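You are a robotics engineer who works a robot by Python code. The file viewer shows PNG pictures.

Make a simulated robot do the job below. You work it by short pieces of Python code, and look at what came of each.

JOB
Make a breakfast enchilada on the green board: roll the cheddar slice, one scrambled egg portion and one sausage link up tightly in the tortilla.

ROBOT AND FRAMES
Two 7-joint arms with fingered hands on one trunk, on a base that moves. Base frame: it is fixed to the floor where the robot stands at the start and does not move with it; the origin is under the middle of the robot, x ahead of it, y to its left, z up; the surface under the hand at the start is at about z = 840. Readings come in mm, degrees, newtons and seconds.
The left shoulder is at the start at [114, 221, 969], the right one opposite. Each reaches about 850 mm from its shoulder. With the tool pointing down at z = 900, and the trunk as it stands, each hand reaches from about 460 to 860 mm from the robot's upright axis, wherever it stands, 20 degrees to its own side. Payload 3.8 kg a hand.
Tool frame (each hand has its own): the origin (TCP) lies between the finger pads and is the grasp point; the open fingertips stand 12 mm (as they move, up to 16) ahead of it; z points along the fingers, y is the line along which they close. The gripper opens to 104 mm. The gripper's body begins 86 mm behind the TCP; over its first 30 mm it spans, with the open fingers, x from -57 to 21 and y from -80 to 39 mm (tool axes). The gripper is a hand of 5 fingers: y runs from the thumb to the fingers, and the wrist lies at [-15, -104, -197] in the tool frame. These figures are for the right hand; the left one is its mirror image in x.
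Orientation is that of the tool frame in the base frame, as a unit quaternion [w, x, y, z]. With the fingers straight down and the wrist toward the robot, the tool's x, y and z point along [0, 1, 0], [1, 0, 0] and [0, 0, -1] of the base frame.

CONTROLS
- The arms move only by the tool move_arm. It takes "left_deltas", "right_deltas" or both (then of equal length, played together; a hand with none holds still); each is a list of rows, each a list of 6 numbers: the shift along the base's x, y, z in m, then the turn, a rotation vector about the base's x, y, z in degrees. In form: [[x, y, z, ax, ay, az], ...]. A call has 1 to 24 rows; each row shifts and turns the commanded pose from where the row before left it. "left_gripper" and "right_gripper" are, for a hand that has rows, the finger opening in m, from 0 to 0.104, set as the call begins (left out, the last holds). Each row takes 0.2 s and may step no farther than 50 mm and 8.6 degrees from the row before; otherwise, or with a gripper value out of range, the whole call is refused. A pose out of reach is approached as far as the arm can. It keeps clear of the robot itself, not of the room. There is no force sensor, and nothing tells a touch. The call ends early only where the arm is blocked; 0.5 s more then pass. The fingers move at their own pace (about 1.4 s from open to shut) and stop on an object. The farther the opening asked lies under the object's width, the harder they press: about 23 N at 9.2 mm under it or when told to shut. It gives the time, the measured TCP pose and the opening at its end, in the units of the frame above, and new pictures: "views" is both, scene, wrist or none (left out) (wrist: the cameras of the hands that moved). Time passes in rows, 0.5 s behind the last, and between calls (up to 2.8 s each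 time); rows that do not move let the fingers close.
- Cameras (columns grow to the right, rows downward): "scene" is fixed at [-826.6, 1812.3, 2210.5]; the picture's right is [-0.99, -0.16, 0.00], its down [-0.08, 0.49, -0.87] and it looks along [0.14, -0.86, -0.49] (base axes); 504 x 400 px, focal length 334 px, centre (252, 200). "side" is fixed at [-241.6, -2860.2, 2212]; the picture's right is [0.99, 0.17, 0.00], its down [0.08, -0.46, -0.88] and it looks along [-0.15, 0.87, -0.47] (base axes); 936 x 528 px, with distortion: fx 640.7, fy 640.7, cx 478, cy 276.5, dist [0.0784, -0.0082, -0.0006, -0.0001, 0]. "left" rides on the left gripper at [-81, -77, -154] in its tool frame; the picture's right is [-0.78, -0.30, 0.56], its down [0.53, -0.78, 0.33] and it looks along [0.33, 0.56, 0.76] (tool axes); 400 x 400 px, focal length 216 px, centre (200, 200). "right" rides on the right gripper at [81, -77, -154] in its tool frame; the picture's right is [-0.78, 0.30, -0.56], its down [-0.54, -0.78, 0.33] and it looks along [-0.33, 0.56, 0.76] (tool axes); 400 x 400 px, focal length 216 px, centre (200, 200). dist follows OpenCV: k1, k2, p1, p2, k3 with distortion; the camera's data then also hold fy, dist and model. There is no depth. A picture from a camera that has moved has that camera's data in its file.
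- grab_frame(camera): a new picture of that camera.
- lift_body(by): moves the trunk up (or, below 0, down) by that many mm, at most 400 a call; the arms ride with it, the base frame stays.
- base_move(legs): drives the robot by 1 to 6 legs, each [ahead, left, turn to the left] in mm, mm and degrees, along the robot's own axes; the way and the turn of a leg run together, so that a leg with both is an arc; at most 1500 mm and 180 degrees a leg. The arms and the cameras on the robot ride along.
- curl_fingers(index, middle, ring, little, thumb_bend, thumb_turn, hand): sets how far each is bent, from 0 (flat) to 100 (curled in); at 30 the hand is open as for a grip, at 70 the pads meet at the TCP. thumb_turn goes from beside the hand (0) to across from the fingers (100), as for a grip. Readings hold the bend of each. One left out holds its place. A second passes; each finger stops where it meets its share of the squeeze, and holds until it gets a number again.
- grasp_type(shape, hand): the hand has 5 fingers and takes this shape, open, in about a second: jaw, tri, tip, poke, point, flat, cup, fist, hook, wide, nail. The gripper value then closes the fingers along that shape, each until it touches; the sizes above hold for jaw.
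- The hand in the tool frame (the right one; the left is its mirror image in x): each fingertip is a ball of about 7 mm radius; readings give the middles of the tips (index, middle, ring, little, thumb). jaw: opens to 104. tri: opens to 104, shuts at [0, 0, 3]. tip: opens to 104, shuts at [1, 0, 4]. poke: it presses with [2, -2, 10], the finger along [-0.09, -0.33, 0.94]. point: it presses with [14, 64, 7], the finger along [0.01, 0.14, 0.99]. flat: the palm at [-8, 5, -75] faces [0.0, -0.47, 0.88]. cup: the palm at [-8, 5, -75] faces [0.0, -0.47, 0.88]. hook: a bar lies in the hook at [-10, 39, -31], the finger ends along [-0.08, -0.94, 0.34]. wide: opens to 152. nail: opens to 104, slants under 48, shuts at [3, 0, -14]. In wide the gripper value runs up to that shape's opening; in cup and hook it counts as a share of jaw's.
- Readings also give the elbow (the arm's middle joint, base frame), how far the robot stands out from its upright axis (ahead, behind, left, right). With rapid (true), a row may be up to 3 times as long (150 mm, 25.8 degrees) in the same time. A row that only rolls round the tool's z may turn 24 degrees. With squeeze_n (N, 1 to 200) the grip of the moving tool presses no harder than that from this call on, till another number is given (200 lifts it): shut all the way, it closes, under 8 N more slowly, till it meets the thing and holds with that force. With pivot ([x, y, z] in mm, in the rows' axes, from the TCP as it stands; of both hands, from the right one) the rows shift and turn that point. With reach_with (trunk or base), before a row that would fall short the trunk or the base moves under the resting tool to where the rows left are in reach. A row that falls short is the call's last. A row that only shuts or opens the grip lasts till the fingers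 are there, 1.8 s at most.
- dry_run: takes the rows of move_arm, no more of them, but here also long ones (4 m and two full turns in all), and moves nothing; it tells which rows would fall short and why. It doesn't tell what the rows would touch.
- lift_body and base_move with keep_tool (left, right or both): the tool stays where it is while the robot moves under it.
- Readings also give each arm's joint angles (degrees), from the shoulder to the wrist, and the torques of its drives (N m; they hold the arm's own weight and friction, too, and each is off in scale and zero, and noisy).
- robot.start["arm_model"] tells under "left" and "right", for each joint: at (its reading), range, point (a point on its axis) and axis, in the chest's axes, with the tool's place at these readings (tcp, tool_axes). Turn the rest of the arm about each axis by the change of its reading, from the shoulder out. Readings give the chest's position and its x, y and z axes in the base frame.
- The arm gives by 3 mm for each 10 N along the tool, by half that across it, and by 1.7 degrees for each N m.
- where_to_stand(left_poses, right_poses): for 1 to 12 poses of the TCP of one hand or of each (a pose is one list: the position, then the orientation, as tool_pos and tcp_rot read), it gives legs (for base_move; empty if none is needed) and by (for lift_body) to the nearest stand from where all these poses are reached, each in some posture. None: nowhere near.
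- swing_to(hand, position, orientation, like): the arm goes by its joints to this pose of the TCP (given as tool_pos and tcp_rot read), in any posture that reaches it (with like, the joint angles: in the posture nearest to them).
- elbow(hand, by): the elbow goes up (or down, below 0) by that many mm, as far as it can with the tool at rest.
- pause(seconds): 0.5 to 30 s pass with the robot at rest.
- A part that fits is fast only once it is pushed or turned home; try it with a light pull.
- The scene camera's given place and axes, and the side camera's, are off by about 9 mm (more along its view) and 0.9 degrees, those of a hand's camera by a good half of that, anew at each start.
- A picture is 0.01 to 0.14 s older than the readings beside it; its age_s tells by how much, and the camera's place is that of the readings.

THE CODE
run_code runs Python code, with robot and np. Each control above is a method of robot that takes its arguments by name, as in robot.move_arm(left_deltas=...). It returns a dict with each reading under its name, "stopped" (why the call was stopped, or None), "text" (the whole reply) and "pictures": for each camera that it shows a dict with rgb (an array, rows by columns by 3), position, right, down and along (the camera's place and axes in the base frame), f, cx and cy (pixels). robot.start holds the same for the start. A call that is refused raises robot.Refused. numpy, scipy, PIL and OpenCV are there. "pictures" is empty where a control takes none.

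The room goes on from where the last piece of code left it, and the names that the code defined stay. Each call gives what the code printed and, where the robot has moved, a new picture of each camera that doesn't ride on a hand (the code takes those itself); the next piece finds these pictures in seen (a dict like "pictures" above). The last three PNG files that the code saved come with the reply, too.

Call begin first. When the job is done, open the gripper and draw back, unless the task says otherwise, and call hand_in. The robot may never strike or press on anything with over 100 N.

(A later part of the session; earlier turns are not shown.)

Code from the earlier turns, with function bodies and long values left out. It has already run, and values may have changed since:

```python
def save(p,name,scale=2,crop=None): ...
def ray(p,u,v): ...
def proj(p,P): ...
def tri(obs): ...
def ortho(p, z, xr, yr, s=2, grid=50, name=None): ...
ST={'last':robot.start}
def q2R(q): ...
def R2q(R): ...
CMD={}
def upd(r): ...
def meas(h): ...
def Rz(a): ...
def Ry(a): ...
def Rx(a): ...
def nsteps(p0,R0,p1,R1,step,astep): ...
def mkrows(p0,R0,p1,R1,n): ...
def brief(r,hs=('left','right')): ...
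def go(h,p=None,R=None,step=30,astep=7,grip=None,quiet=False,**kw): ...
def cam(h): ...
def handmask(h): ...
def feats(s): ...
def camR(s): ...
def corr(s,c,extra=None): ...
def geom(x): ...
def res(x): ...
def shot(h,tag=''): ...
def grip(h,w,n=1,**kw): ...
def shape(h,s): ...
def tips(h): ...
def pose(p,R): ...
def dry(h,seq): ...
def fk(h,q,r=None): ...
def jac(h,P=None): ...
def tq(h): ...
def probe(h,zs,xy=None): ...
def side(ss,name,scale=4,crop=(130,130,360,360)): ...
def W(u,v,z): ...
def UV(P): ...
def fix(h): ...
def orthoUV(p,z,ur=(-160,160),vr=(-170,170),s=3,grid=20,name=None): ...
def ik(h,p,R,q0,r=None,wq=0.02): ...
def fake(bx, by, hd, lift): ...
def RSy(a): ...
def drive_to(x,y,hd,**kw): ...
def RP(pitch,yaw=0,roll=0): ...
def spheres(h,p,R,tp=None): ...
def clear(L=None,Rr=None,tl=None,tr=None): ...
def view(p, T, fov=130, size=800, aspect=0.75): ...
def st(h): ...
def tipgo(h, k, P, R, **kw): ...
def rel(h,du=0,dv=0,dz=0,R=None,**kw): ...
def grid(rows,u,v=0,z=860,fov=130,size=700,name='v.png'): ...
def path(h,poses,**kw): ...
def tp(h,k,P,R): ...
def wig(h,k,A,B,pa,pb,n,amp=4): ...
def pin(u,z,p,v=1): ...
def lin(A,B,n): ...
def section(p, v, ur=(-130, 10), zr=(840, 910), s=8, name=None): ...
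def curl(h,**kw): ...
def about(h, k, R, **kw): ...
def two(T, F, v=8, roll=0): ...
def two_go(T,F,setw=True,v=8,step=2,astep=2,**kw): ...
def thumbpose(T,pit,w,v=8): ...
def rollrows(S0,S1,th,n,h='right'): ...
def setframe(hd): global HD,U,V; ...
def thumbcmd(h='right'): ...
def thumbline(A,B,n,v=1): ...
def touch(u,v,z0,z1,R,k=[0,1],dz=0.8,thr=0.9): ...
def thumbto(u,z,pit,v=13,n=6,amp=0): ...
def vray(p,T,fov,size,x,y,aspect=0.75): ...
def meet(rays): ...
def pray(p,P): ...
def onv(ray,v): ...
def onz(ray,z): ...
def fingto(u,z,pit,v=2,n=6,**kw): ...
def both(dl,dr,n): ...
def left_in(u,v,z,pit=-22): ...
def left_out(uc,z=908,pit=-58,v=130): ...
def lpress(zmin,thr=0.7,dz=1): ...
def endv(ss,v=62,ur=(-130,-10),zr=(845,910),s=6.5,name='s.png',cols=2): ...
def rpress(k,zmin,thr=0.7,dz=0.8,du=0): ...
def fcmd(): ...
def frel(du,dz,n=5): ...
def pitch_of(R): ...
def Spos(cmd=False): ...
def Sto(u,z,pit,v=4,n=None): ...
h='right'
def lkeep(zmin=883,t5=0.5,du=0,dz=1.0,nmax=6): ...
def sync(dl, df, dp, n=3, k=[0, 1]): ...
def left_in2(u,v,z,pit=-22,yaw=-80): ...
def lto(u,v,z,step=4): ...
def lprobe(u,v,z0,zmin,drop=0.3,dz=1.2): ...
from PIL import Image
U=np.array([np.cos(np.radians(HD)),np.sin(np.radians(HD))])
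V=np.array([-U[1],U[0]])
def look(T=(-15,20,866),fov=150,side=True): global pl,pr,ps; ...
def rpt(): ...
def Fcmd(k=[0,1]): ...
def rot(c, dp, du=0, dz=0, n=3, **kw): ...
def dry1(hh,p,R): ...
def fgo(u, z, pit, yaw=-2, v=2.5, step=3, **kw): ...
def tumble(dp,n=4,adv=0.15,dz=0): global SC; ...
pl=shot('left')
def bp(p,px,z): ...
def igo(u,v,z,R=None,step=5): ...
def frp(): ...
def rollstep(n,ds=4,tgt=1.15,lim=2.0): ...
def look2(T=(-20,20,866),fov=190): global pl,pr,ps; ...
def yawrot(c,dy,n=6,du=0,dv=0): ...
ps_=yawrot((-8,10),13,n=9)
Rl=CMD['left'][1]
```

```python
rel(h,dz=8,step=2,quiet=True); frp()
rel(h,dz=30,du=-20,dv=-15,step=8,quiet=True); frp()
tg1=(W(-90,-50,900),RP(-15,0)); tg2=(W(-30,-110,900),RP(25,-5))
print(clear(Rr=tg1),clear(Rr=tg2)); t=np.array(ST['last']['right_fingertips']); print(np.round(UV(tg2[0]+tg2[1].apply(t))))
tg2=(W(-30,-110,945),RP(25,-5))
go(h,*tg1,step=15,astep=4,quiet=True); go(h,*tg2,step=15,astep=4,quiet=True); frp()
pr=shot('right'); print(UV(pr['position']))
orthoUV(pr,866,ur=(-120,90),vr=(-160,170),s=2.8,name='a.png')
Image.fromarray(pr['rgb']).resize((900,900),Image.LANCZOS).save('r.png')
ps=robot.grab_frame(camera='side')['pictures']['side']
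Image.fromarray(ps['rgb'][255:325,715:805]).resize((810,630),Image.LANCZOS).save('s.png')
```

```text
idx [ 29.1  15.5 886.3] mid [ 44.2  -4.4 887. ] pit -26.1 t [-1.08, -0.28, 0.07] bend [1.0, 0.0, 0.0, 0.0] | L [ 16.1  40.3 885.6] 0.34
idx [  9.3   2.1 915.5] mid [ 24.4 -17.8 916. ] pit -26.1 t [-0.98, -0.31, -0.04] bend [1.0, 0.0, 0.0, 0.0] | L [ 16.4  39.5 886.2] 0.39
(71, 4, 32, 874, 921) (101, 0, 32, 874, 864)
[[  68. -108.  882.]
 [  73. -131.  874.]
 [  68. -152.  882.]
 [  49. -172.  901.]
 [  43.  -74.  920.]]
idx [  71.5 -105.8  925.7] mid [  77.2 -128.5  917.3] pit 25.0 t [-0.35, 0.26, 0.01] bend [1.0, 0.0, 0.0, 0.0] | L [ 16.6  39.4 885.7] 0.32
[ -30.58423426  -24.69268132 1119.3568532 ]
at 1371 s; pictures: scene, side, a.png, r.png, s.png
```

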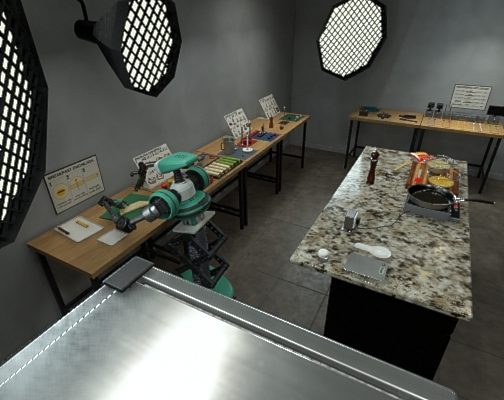

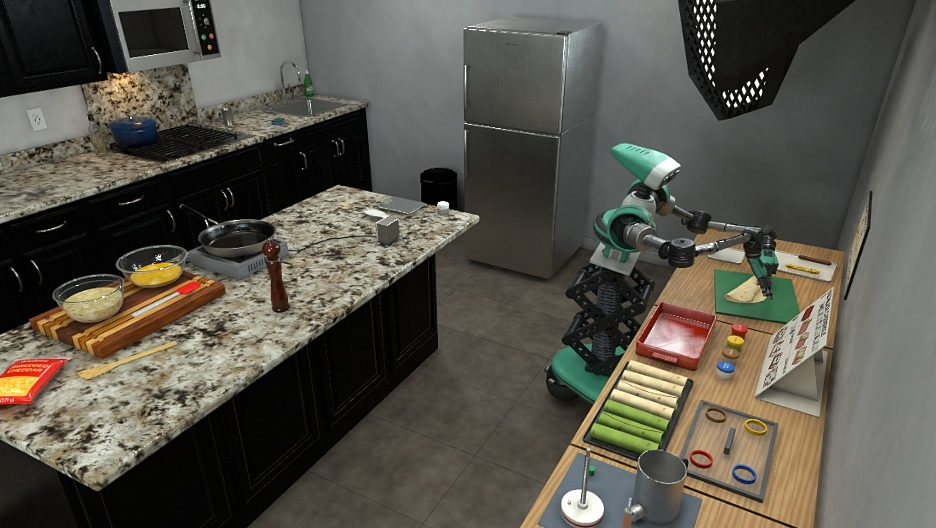

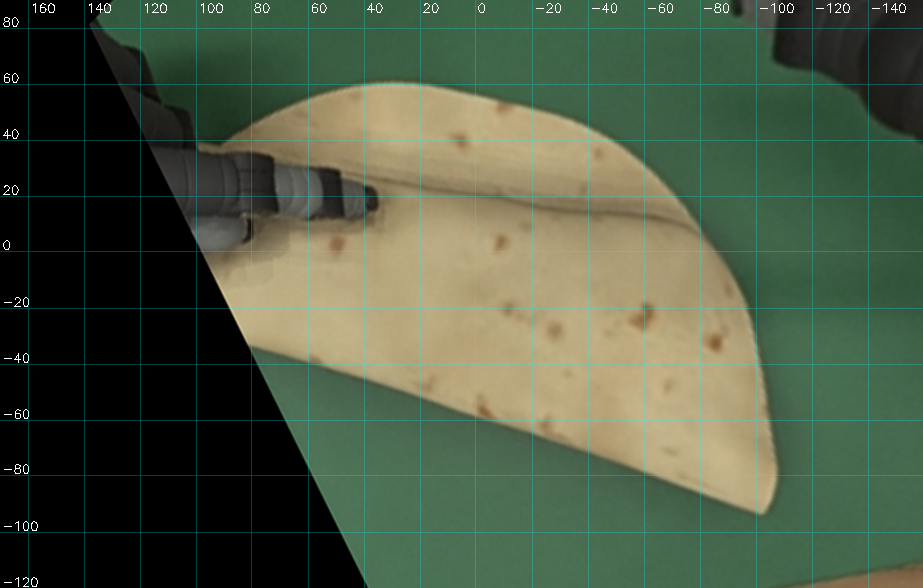

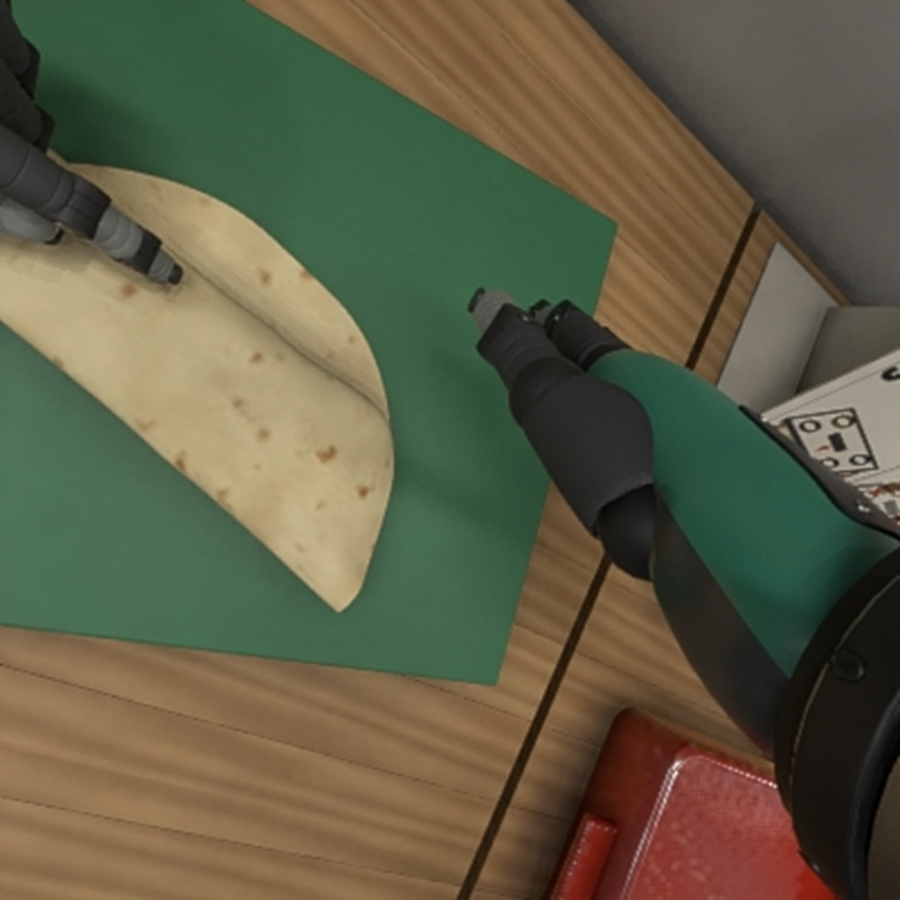

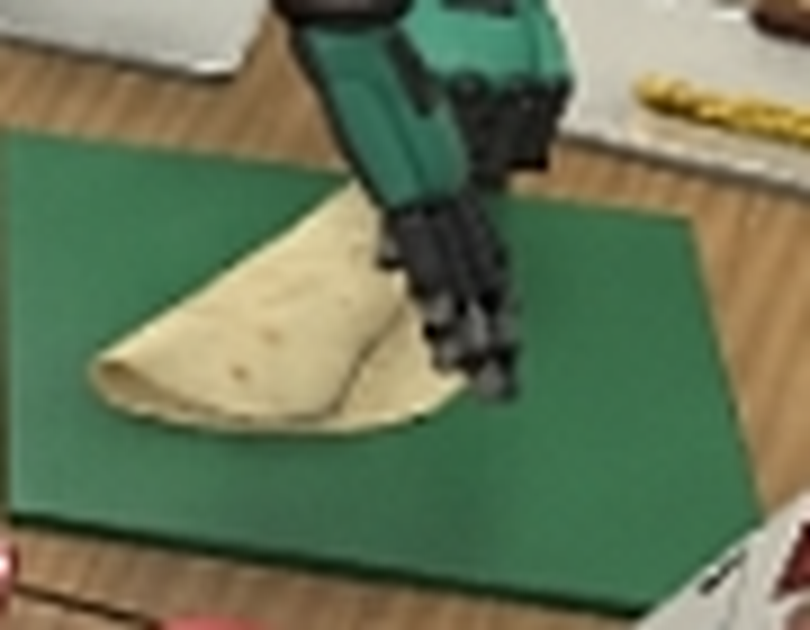

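```python
C0=W(10,-4,0)[:2]; HD=-26.0
U=np.array([np.cos(np.radians(HD)),np.sin(np.radians(HD))]); V=np.array([-U[1],U[0]]); print(C0)
go(h,W(-40,-70,960),RP(5,0),step=15,astep=4,quiet=True); print(clear())
shape(h,'tri'); upd(robot.pause(seconds=0.5))
curl(h,index=48,middle=48,ring=100,little=100,thumb_bend=20,thumb_turn=100); upd(robot.pause(seconds=1.0))
print(ST['last']['right_bend'],ST['last']['right_fingertips']); rpt()
t=np.array(ST['last']['right_fingertips'])
for z in (905,864):
    x=tp(h,[0,1],W(23,-4,z),RP(-3,0)); print(clear(Rr=x),np.round(UV(x[0]+x[1].apply(t)),1).tolist(),dry1(h,*x)[:60])
x=tp('left',0,W(42,7,861),CMD['left'][1]); print(dry1('left',*x)[:60])
orthoUV(pr,866,ur=(-120,90),vr=(-160,170),s=2.8,name='a.png');
```

```text
[ 510.27449719 -282.89439601]
(95, 4, 32, 874, 961)
[33.0, 48.0, 100.0, 100.0, 24.0, 97.0] [[7.3, 54.1, 4.3], [-10.7, 36.1, 3.8], [-25.0, -8.4, -62.2], [-35.6, -9.5, -66.5], [-0.6, -68.1, -2.2]]
R [[14.6, -59.4, 952.0], [-3.3, -77.4, 954.0], [-106.6, -67.3, 969.1]] 5.0 14.02 [-0.6, -0.63, 0.08, -0.01] 33.0 48.0 24.0 | L [  0.   45.2 885.3] 0.35
(36, 1, 0, 873, 894) [[32.0, 5.0, 905.2], [14.0, -13.0, 904.8], [-33.9, -27.3, 968.4], [-35.2, -37.9, 972.6], [-90.4, -2.9, 905.3]] every row is in reach right fingertips at the last pose, as 
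(27, 4, 6, 873, 853) [[32.0, 5.0, 864.2], [14.0, -13.0, 863.8], [-33.9, -27.3, 927.4], [-35.2, -37.9, 931.6], [-90.4, -2.9, 864.3]] every row is in reach right fingertips at the last pose, as 
every row is in reach left fingertips at the last pose, as n
at 1376 s; pictures: scene, side, a.png
```

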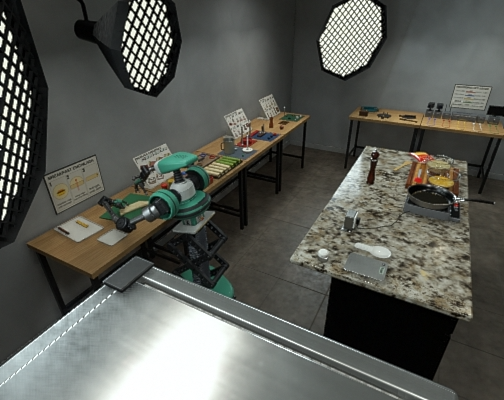

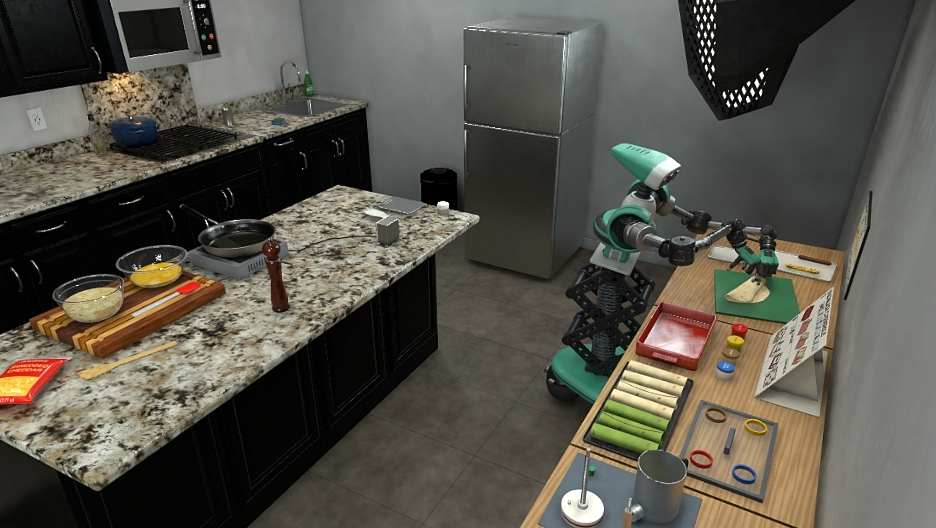

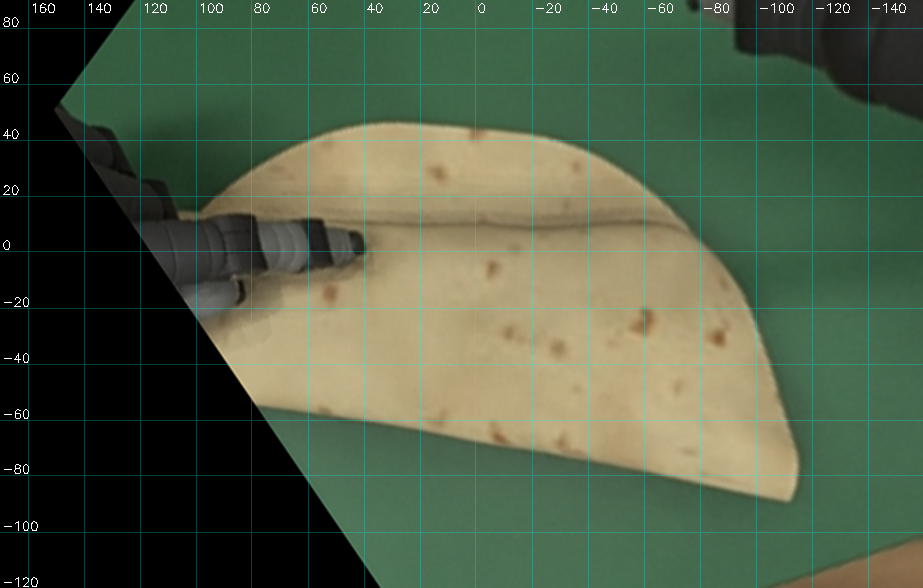

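```python
upd(robot.move_arm(right_deltas=[[0,0,0,0,0,0]],squeeze_n=25))
curl(h,index=48,middle=48); upd(robot.pause(seconds=0.6)); print(ST['last']['right_bend'],ST['last']['right_fingertips'])
if abs(ST['last']['right_bend'][0]-48)<=2:
    fgo(22,908,-3,yaw=0,v=-5,step=12); print(clear())
    fgo(21,880,-3,yaw=0,v=-5,step=6,squeeze_n=6); print(clear())
    fgo(21,866,-3,yaw=0,v=-5,step=3)
    look(T=(-25,0,866))
```

```text
[48.0, 48.0, 100.0, 100.0, 23.0, 97.0] [[6.0, 35.9, 4.0], [-10.7, 36.1, 3.8], [-25.0, -8.4, -62.2], [-35.6, -9.5, -66.5], [-0.6, -68.1, -2.2]]
R [[25.4, 3.4, 905.5], [25.6, -13.3, 905.7], [-78.8, -3.0, 906.5]] -2.9 14.91 [0.48, -0.81, 0.07, 0.02] 48.0 48.0 22.0 | L [-1.000e-01  4.320e+01  8.863e+02] 0.31
(33, 1, 0, 874, 897)
R [[18.8, 1.0, 880.8], [19.0, -15.7, 880.9], [-85.7, -3.7, 880.8]] -3.0 14.62 [-0.04, -0.8, -0.01, -0.05] 48.0 48.0 21.0 | L [1.000e-01 4.320e+01 8.863e+02] 0.32
(26, 0, 0, 874, 870)
R [[21.0, 3.8, 864.8], [21.2, -12.9, 865.0], [-80.1, -0.6, 863.6]] -2.9 15.0 [0.08, -0.86, -0.05, -0.04] 48.0 48.0 38.0 | L [1.000e-01 4.320e+01 8.863e+02] 0.35
at 1385 s; pictures: scene, side, r.png, l.png, s.png
```

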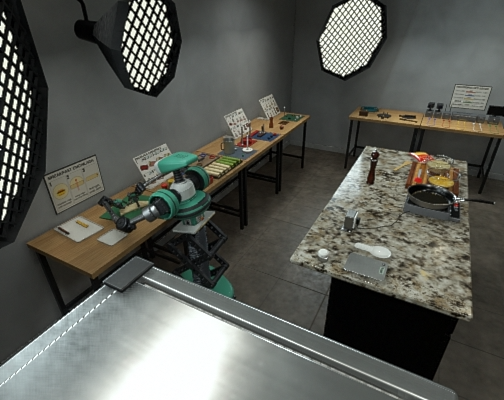

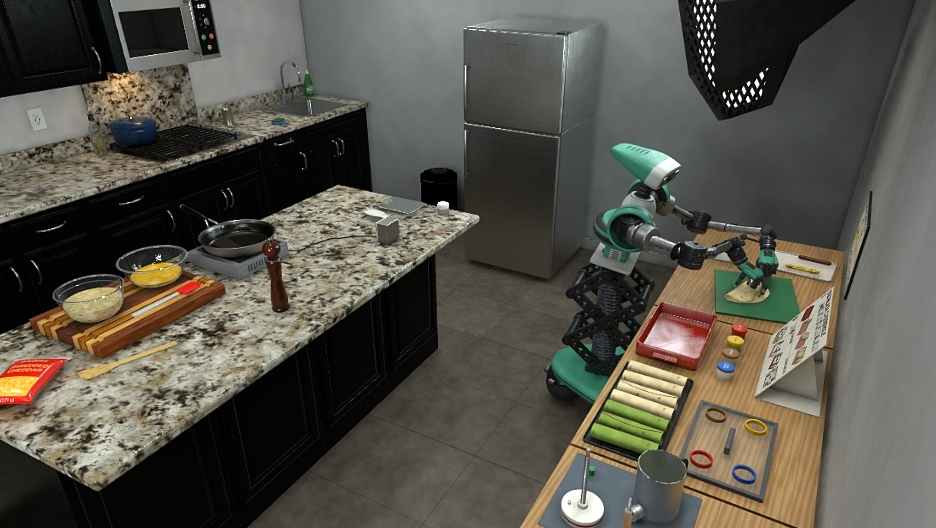

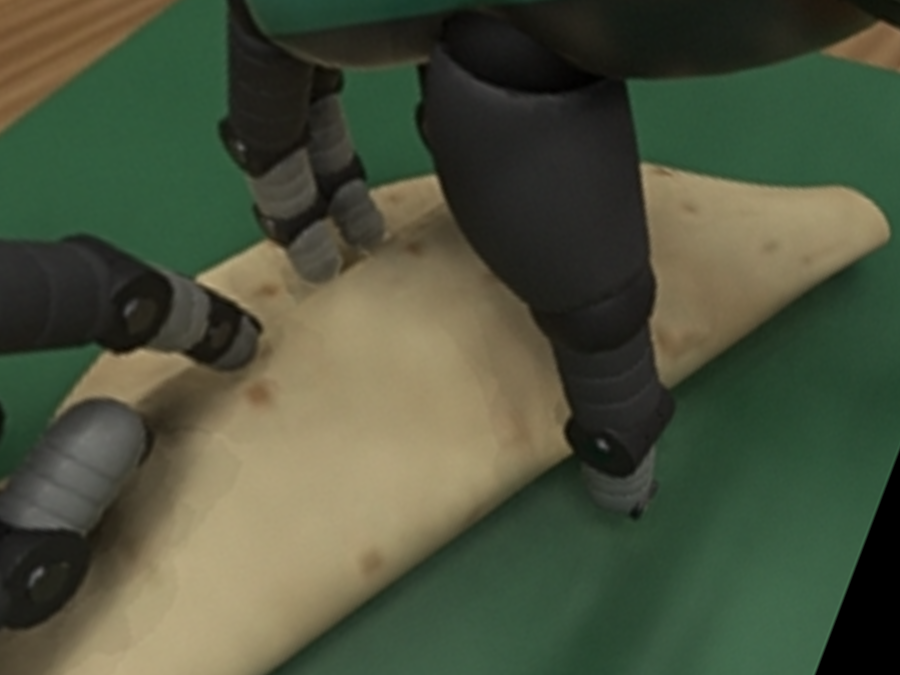

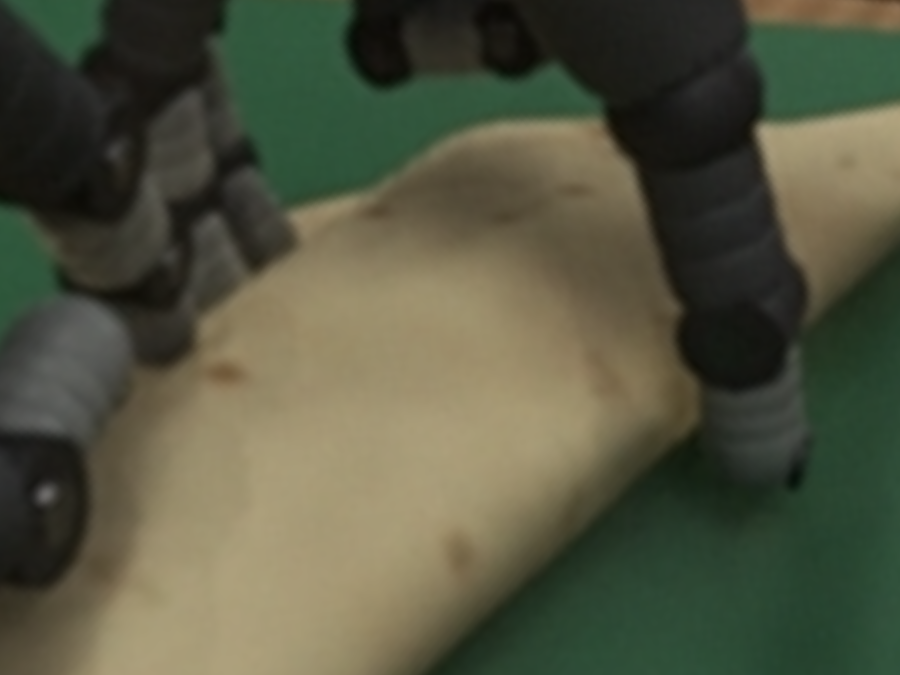

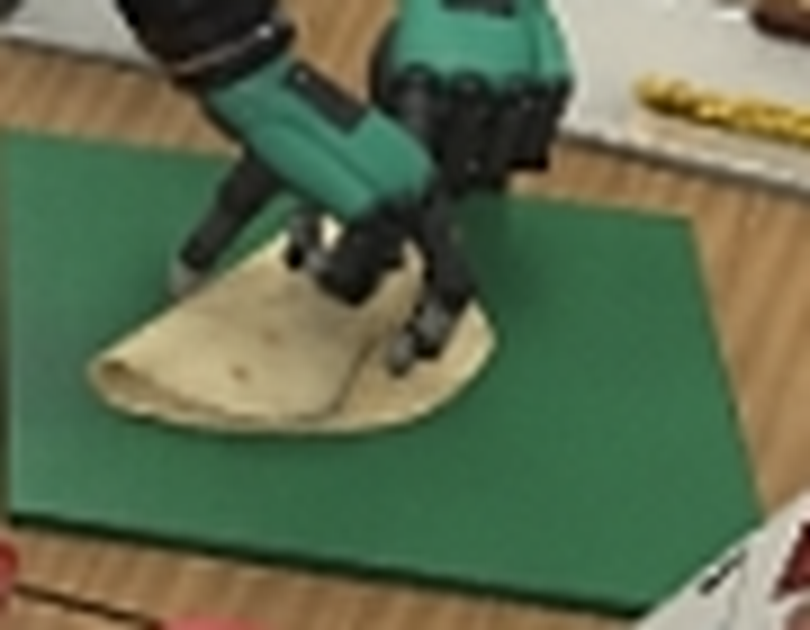

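```python
t0=ST['last']['right_joint torques'][4]
for i in range(7):
    rel(h,du=-2,dz=-0.15,step=2,quiet=True); rpt()
    if ST['last']['right_joint torques'][4]-t0>0.25: break
look(T=(-25,0,866))
```

```text
R [[18.9, 2.2, 864.7], [19.1, -14.5, 864.9], [-82.1, -2.3, 863.2]] -3.0 14.8 [0.38, -0.8, -0.12, -0.03] 48.0 48.0 36.0 | L [2.000e-01 4.320e+01 8.864e+02] 0.35
R [[17.3, 4.1, 865.7], [17.5, -12.6, 865.9], [-83.8, -0.3, 864.1]] -3.0 15.04 [0.16, -0.69, -0.17, 0.03] 48.0 48.0 36.0 | L [ -1.1  44.8 886. ] 0.28
R [[16.1, 3.9, 866.6], [16.2, -12.8, 866.8], [-85.0, -0.6, 865.1]] -3.0 14.59 [0.11, -0.73, -0.06, -0.02] 48.0 48.0 36.0 | L [-4.000e-01  4.430e+01  8.854e+02] 0.37
R [[13.6, 4.2, 865.3], [13.7, -12.5, 865.5], [-87.5, -0.2, 863.8]] -3.0 14.51 [-0.11, -0.68, -0.11, -0.07] 48.0 48.0 36.0 | L [-2.000e-01  4.440e+01  8.857e+02] 0.27
R [[12.0, 3.4, 865.6], [12.1, -13.3, 865.8], [-89.1, -1.0, 864.1]] -3.0 14.47 [0.11, -0.72, -0.14, -0.02] 48.0 48.0 36.0 | L [-3.000e-01  4.420e+01  8.856e+02] 0.34
R [[10.2, 3.0, 866.0], [10.3, -13.7, 866.2], [-90.9, -1.5, 864.5]] -3.0 14.47 [0.32, -0.65, -0.15, 0.01] 48.0 48.0 36.0 | L [-2.000e-01  4.480e+01  8.849e+02] 0.21
R [[7.8, 4.6, 864.8], [8.0, -12.1, 865.0], [-93.2, 0.2, 863.2]] -3.0 14.1 [0.64, -0.58, -0.06, -0.01] 48.0 48.0 36.0 | L [ -0.   43.2 885.3] 0.36
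at 1392 s; pictures: scene, side, r.png, l.png, s.png
```

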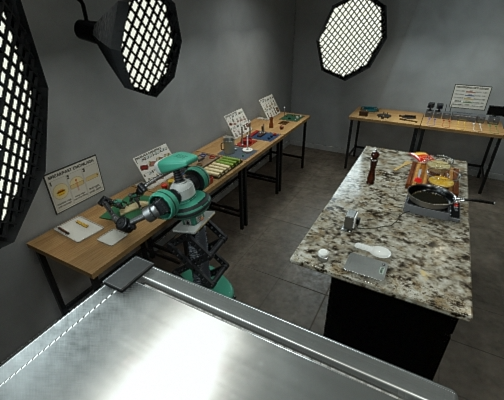

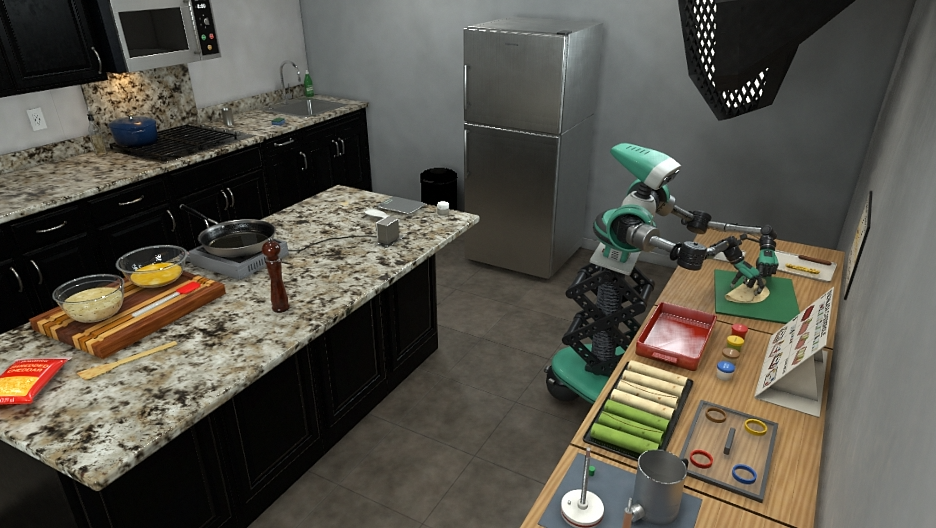

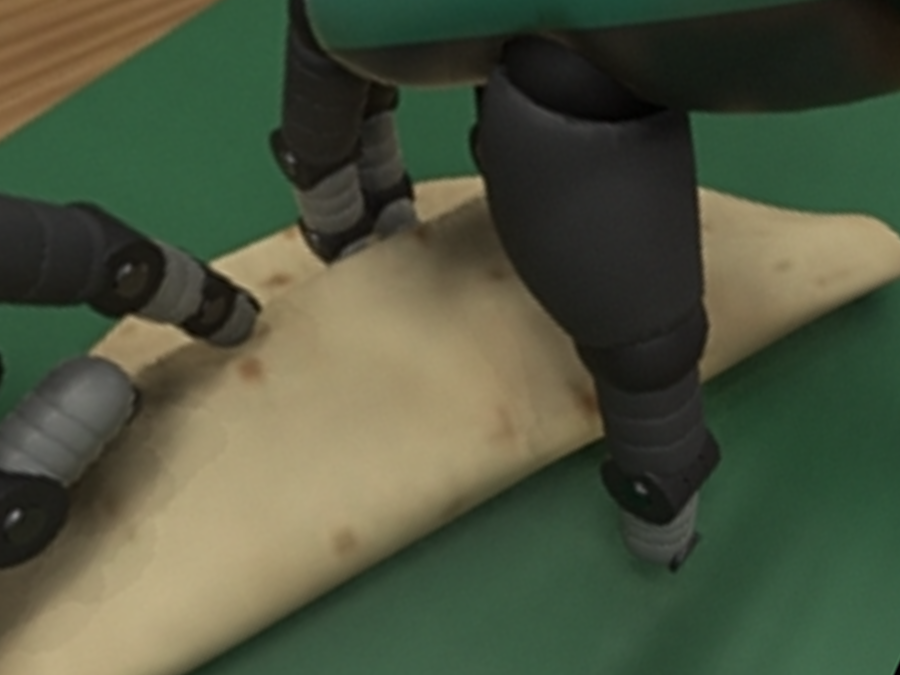

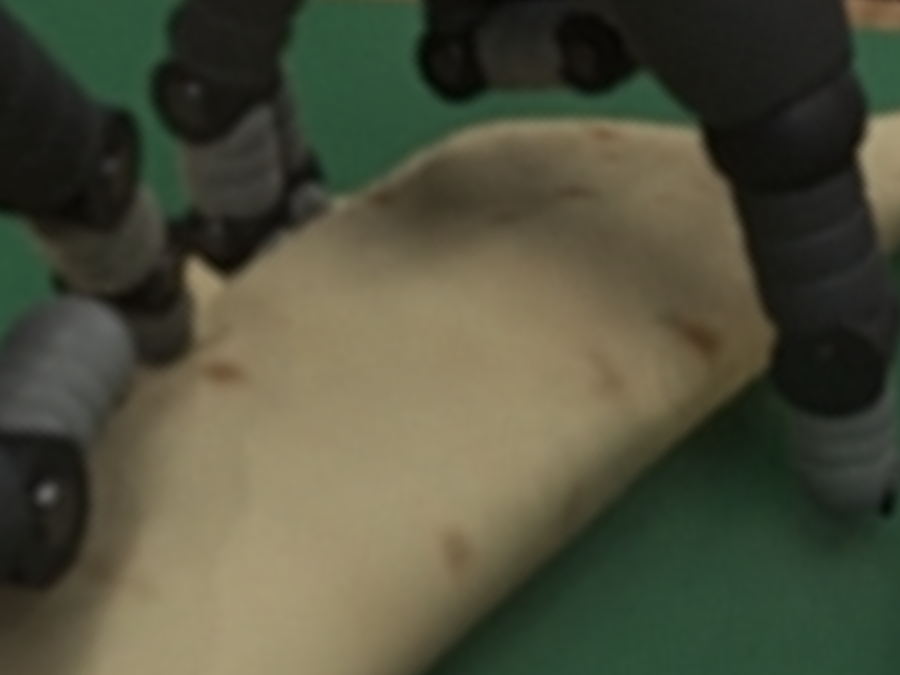

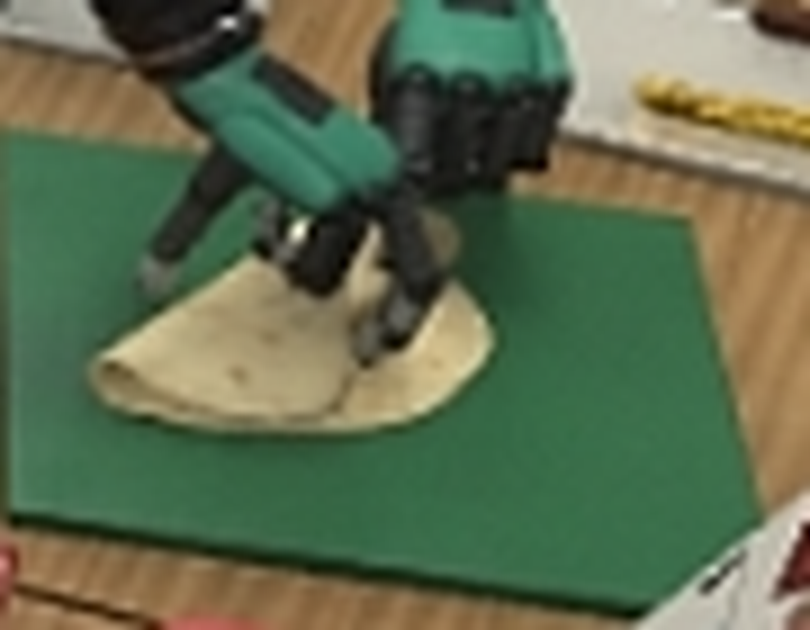

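```python
for i in range(6):
    rel(h,du=-2,dz=-0.35,step=2,quiet=True); rpt()
    if ST['last']['right_joint torques'][4]-t0>0.5: break
look(T=(-25,0,866))
```

```text
R [[7.1, 4.8, 864.6], [7.2, -11.9, 864.8], [-94.0, 0.4, 863.1]] -3.0 14.22 [0.62, -0.49, -0.08, 0.01] 47.0 48.0 36.0 | L [-7.000e-01  4.470e+01  8.862e+02] 0.16
R [[2.9, 3.0, 865.5], [2.3, -12.9, 865.4], [-99.0, -0.6, 863.6]] -3.0 13.89 [0.63, -0.48, -0.09, -0.01] 47.0 48.0 36.0 | L [-5.000e-01  4.350e+01  8.856e+02] 0.29
R [[3.4, 2.1, 864.0], [2.8, -13.8, 863.9], [-98.4, -1.6, 862.2]] -3.0 14.31 [1.17, -0.35, -0.12, -0.05] 47.0 48.0 36.0 | L [  1.6  44.  884.8] 0.2
at 1395 s; pictures: scene, side, r.png, l.png, s.png
```

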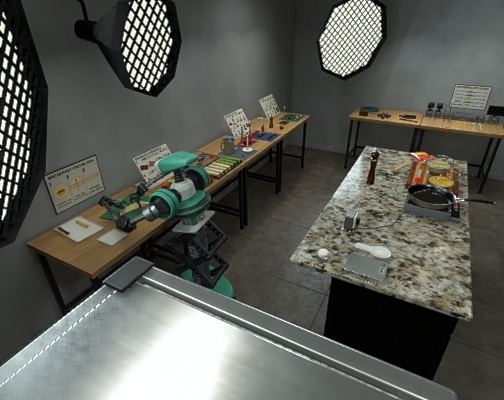

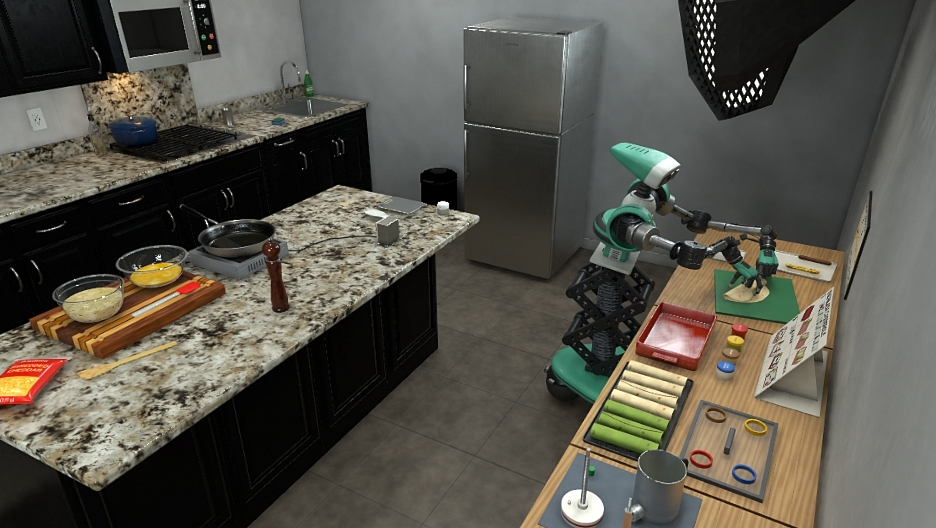

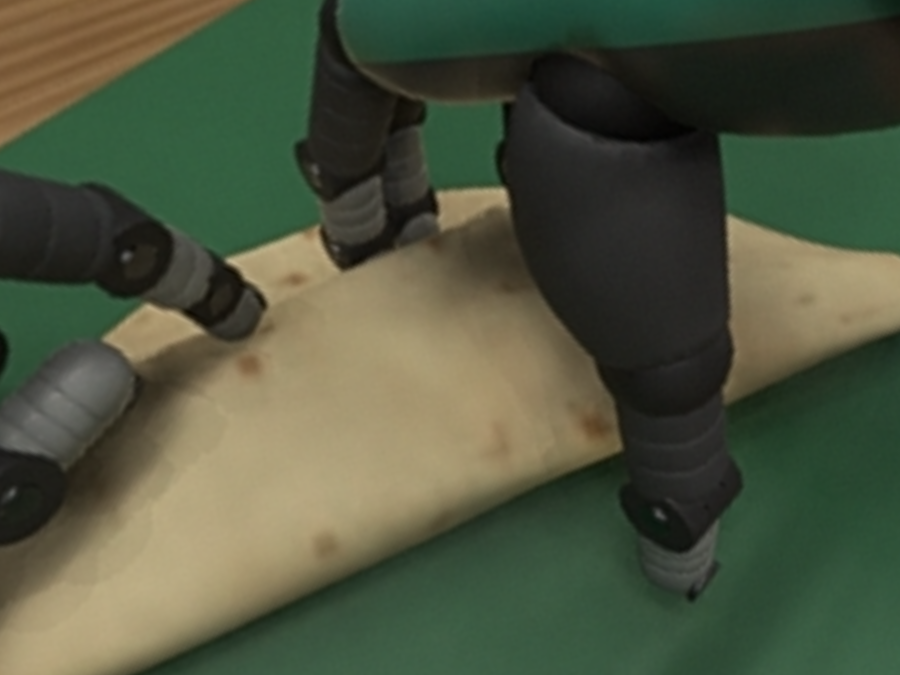

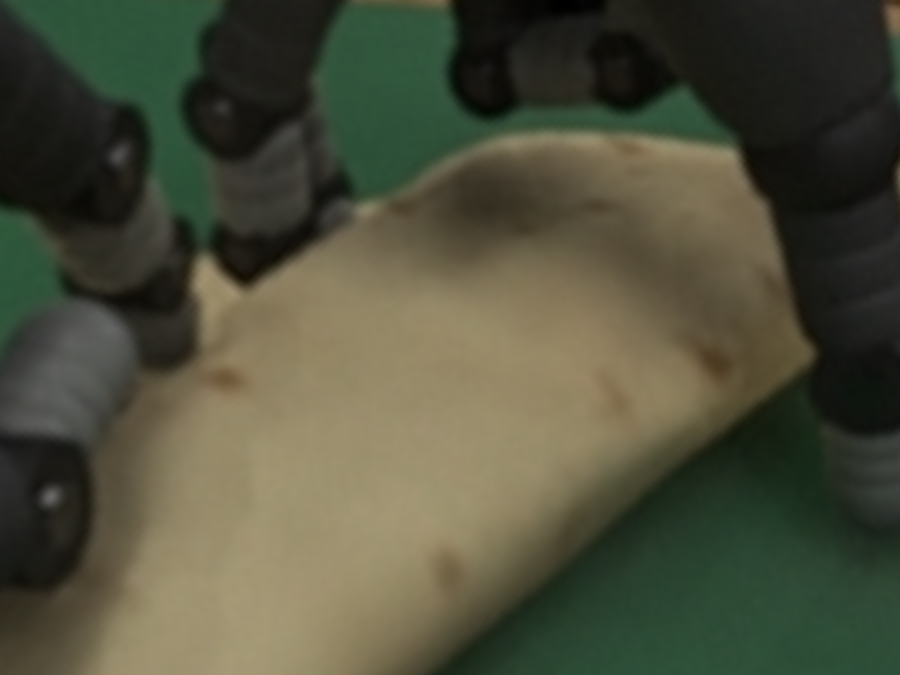

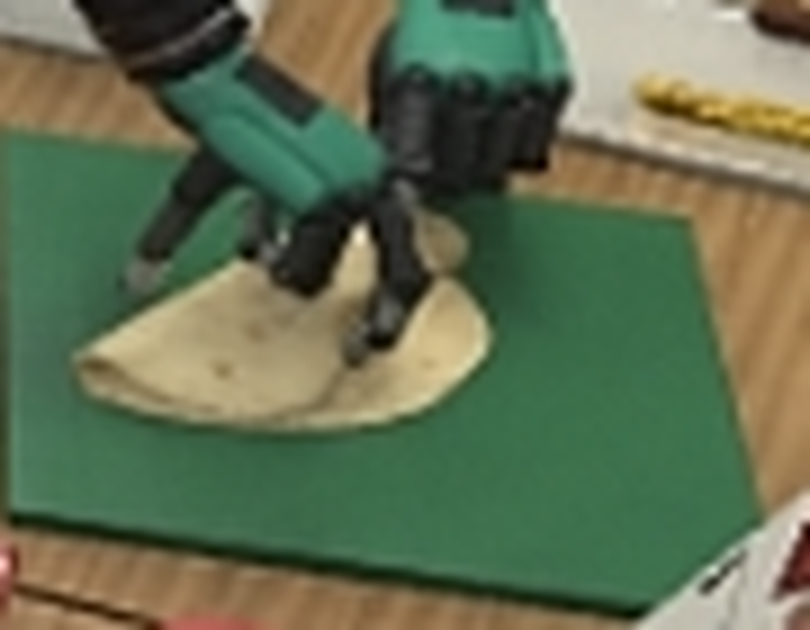

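```python
ps_=yawrot((3.4,2),-12,n=6,du=0.7); print(dry1(h,*ps_[-1])[:60],[clear(Rr=x) for x in ps_[1::2]])
if clear(Rr=ps_[-1])[0]>5:
    path(h,ps_); rpt()
    for b in (38,44,49,53):
        curl(h,thumb_bend=b); rpt()
look(T=(-25,0,866))
```

```text
every row is in reach right fingertips at the last pose, as  [(22, 0, 1, 873, 852), (22, 0, 1, 873, 852), (22, 0, 1, 873, 852)]
R [[2.7, 2.8, 863.1], [-0.7, -13.5, 863.3], [-97.4, 18.9, 861.5]] -3.2 14.43 [0.84, -0.42, -0.18, 0.03] 47.0 48.0 36.0 | L [7.000e-01 4.320e+01 8.854e+02] 0.19
R [[3.3, 2.5, 863.6], [-0.7, -13.5, 863.5], [-82.4, 14.6, 859.4]] -3.3 14.54 [0.94, -0.43, -0.07, -0.02] 47.0 48.0 39.0 | L [7.000e-01 4.310e+01 8.854e+02] 0.18
R [[3.3, 2.5, 863.6], [-0.7, -13.5, 863.5], [-75.2, 13.1, 860.2]] -3.3 14.53 [0.72, -0.38, -0.06, -0.02] 47.0 48.0 45.0 | L [8.000e-01 4.310e+01 8.854e+02] 0.18
R [[3.0, 2.5, 863.6], [-0.3, -13.7, 863.1], [-69.2, 11.5, 860.7]] -3.2 14.66 [0.14, -0.68, -0.19, -0.02] 47.0 47.0 49.0 | L [  0.9  43.4 885.4] 0.26
R [[3.3, 3.2, 864.9], [0.1, -14.7, 864.9], [-68.8, 9.9, 860.6]] -3.0 14.38 [0.19, -0.78, -0.17, 0.0] 46.0 46.0 54.0 | L [  1.   43.2 885.4] 0.25
at 1401 s; pictures: scene, side, r.png, l.png, s.png
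```

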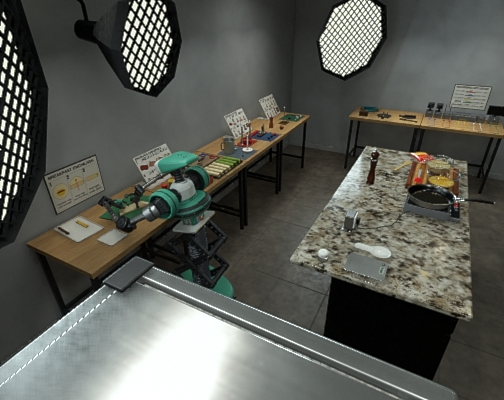

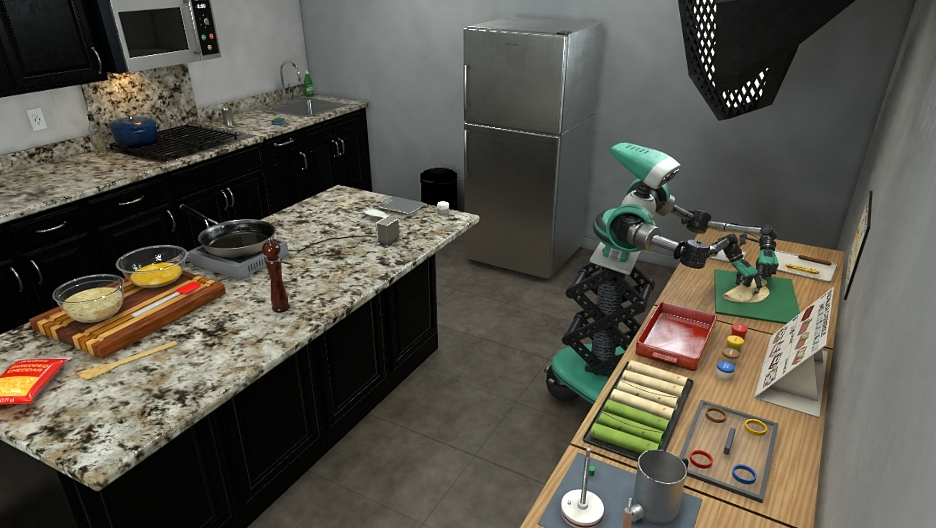

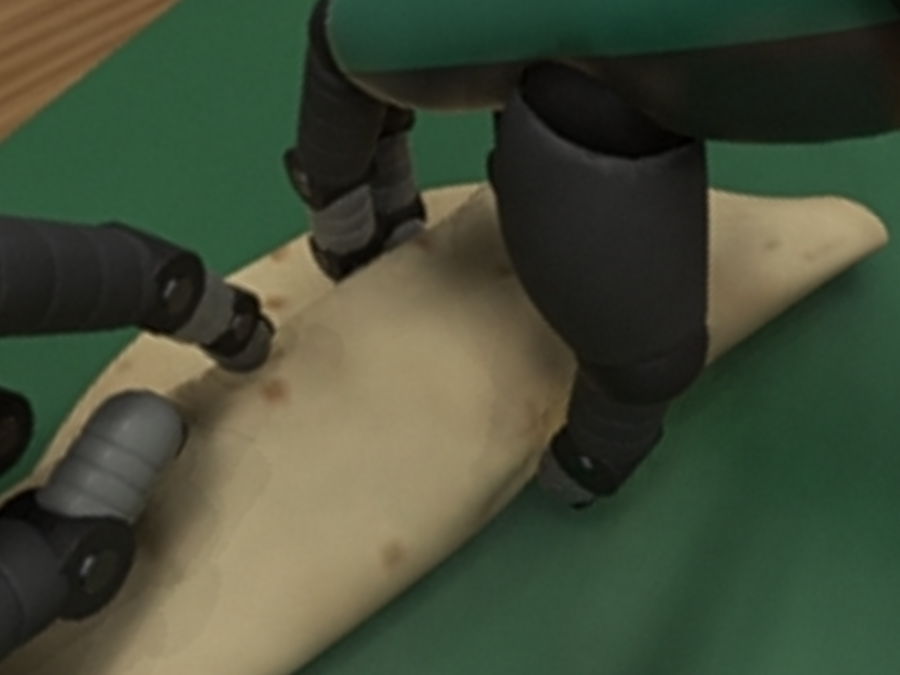

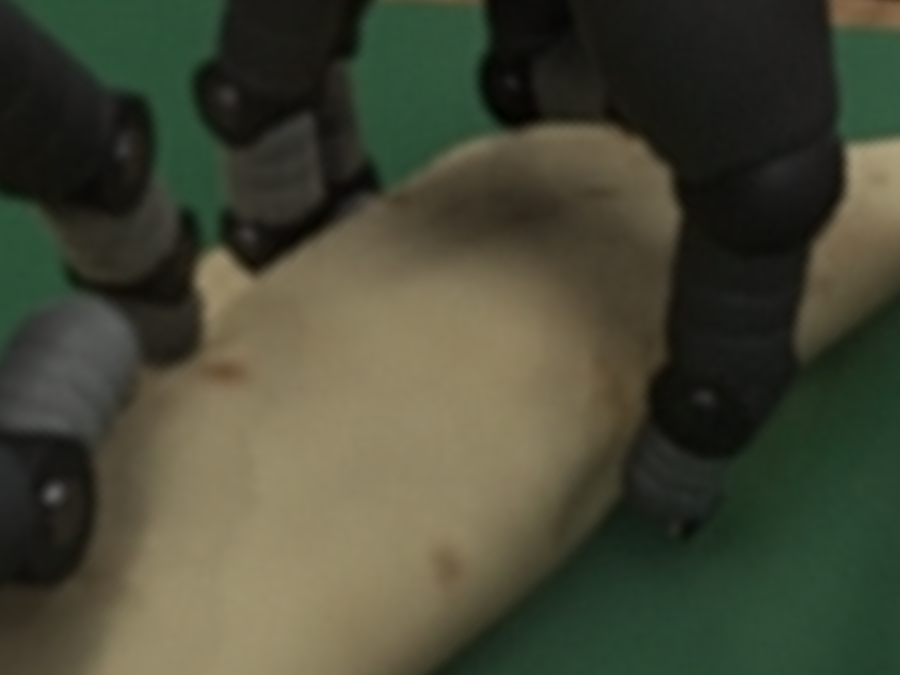

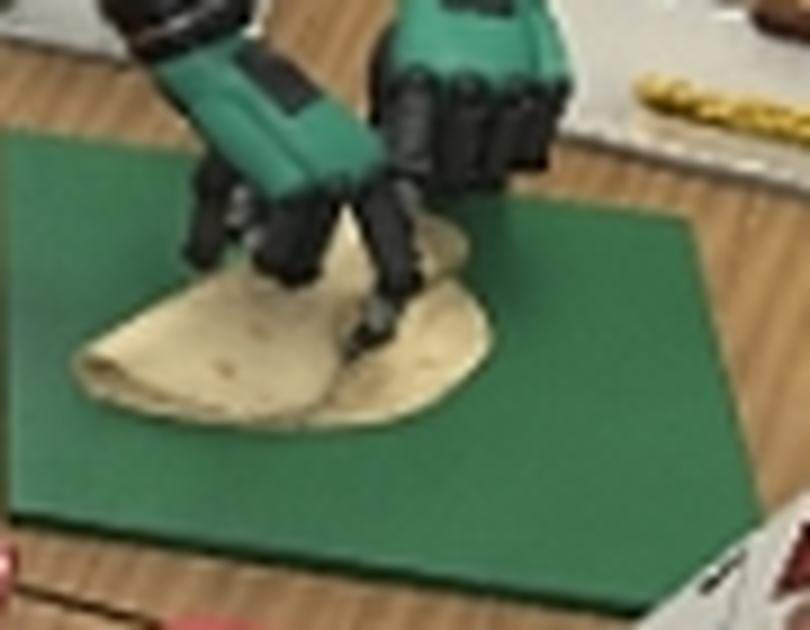

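```python
curl(h,thumb_bend=56); rpt()
rel('left',dz=7,step=2,quiet=True); rpt()
lto(15,65,910,step=8); lto(75,75,912,step=12); print(clear())
rel(h,dz=0.8,step=2,quiet=True)
ps_=yawrot((-33,2),20,n=14,du=-27,dv=-4); print(dry1(h,*ps_[-1])[:60],[clear(Rr=x) for x in ps_[1::4]])
path(h,ps_)
C0=np.array([502.,-276.]); HD=-18.0
U=np.array([np.cos(np.radians(HD)),np.sin(np.radians(HD))]); V=np.array([-U[1],U[0]])
rpt()
look2(T=(-45,5,866)); print(UV(pl['position']))
```

```text
R [[3.4, 3.4, 864.9], [0.3, -14.5, 864.9], [-67.7, 9.1, 861.1]] -3.1 13.99 [-0.29, -0.65, -0.34, -0.09] 46.0 46.0 54.0 | L [ -0.9  43.1 886.3] 0.3
R [[3.5, 3.4, 865.1], [0.4, -14.5, 865.1], [-67.7, 8.9, 861.2]] -3.1 13.7 [-0.07, -0.84, -0.3, 0.0] 46.0 46.0 55.0 | L [ -1.7  46.  891.5] 0.82
(73, 56, 56, 900, 850)
every row is in reach right fingertips at the last pose, as  [(78, 0, 4, 900, 851), (81, 0, 4, 900, 851), (86, 0, 4, 900, 851), (92, 0, 4, 900, 851)]
R [[-11.2, 11.7, 865.5], [-10.2, -4.4, 864.5], [-81.2, 5.0, 860.7]] -3.0 13.25 [0.6, -0.33, -0.09, -0.09] 45.0 45.0 57.0 | L [ 94.6  61.2 910. ] 0.96
[  -9.11839266  215.29036736 1025.48333134]
at 1410 s; pictures: scene, side, l.png, a.png, s.png
```

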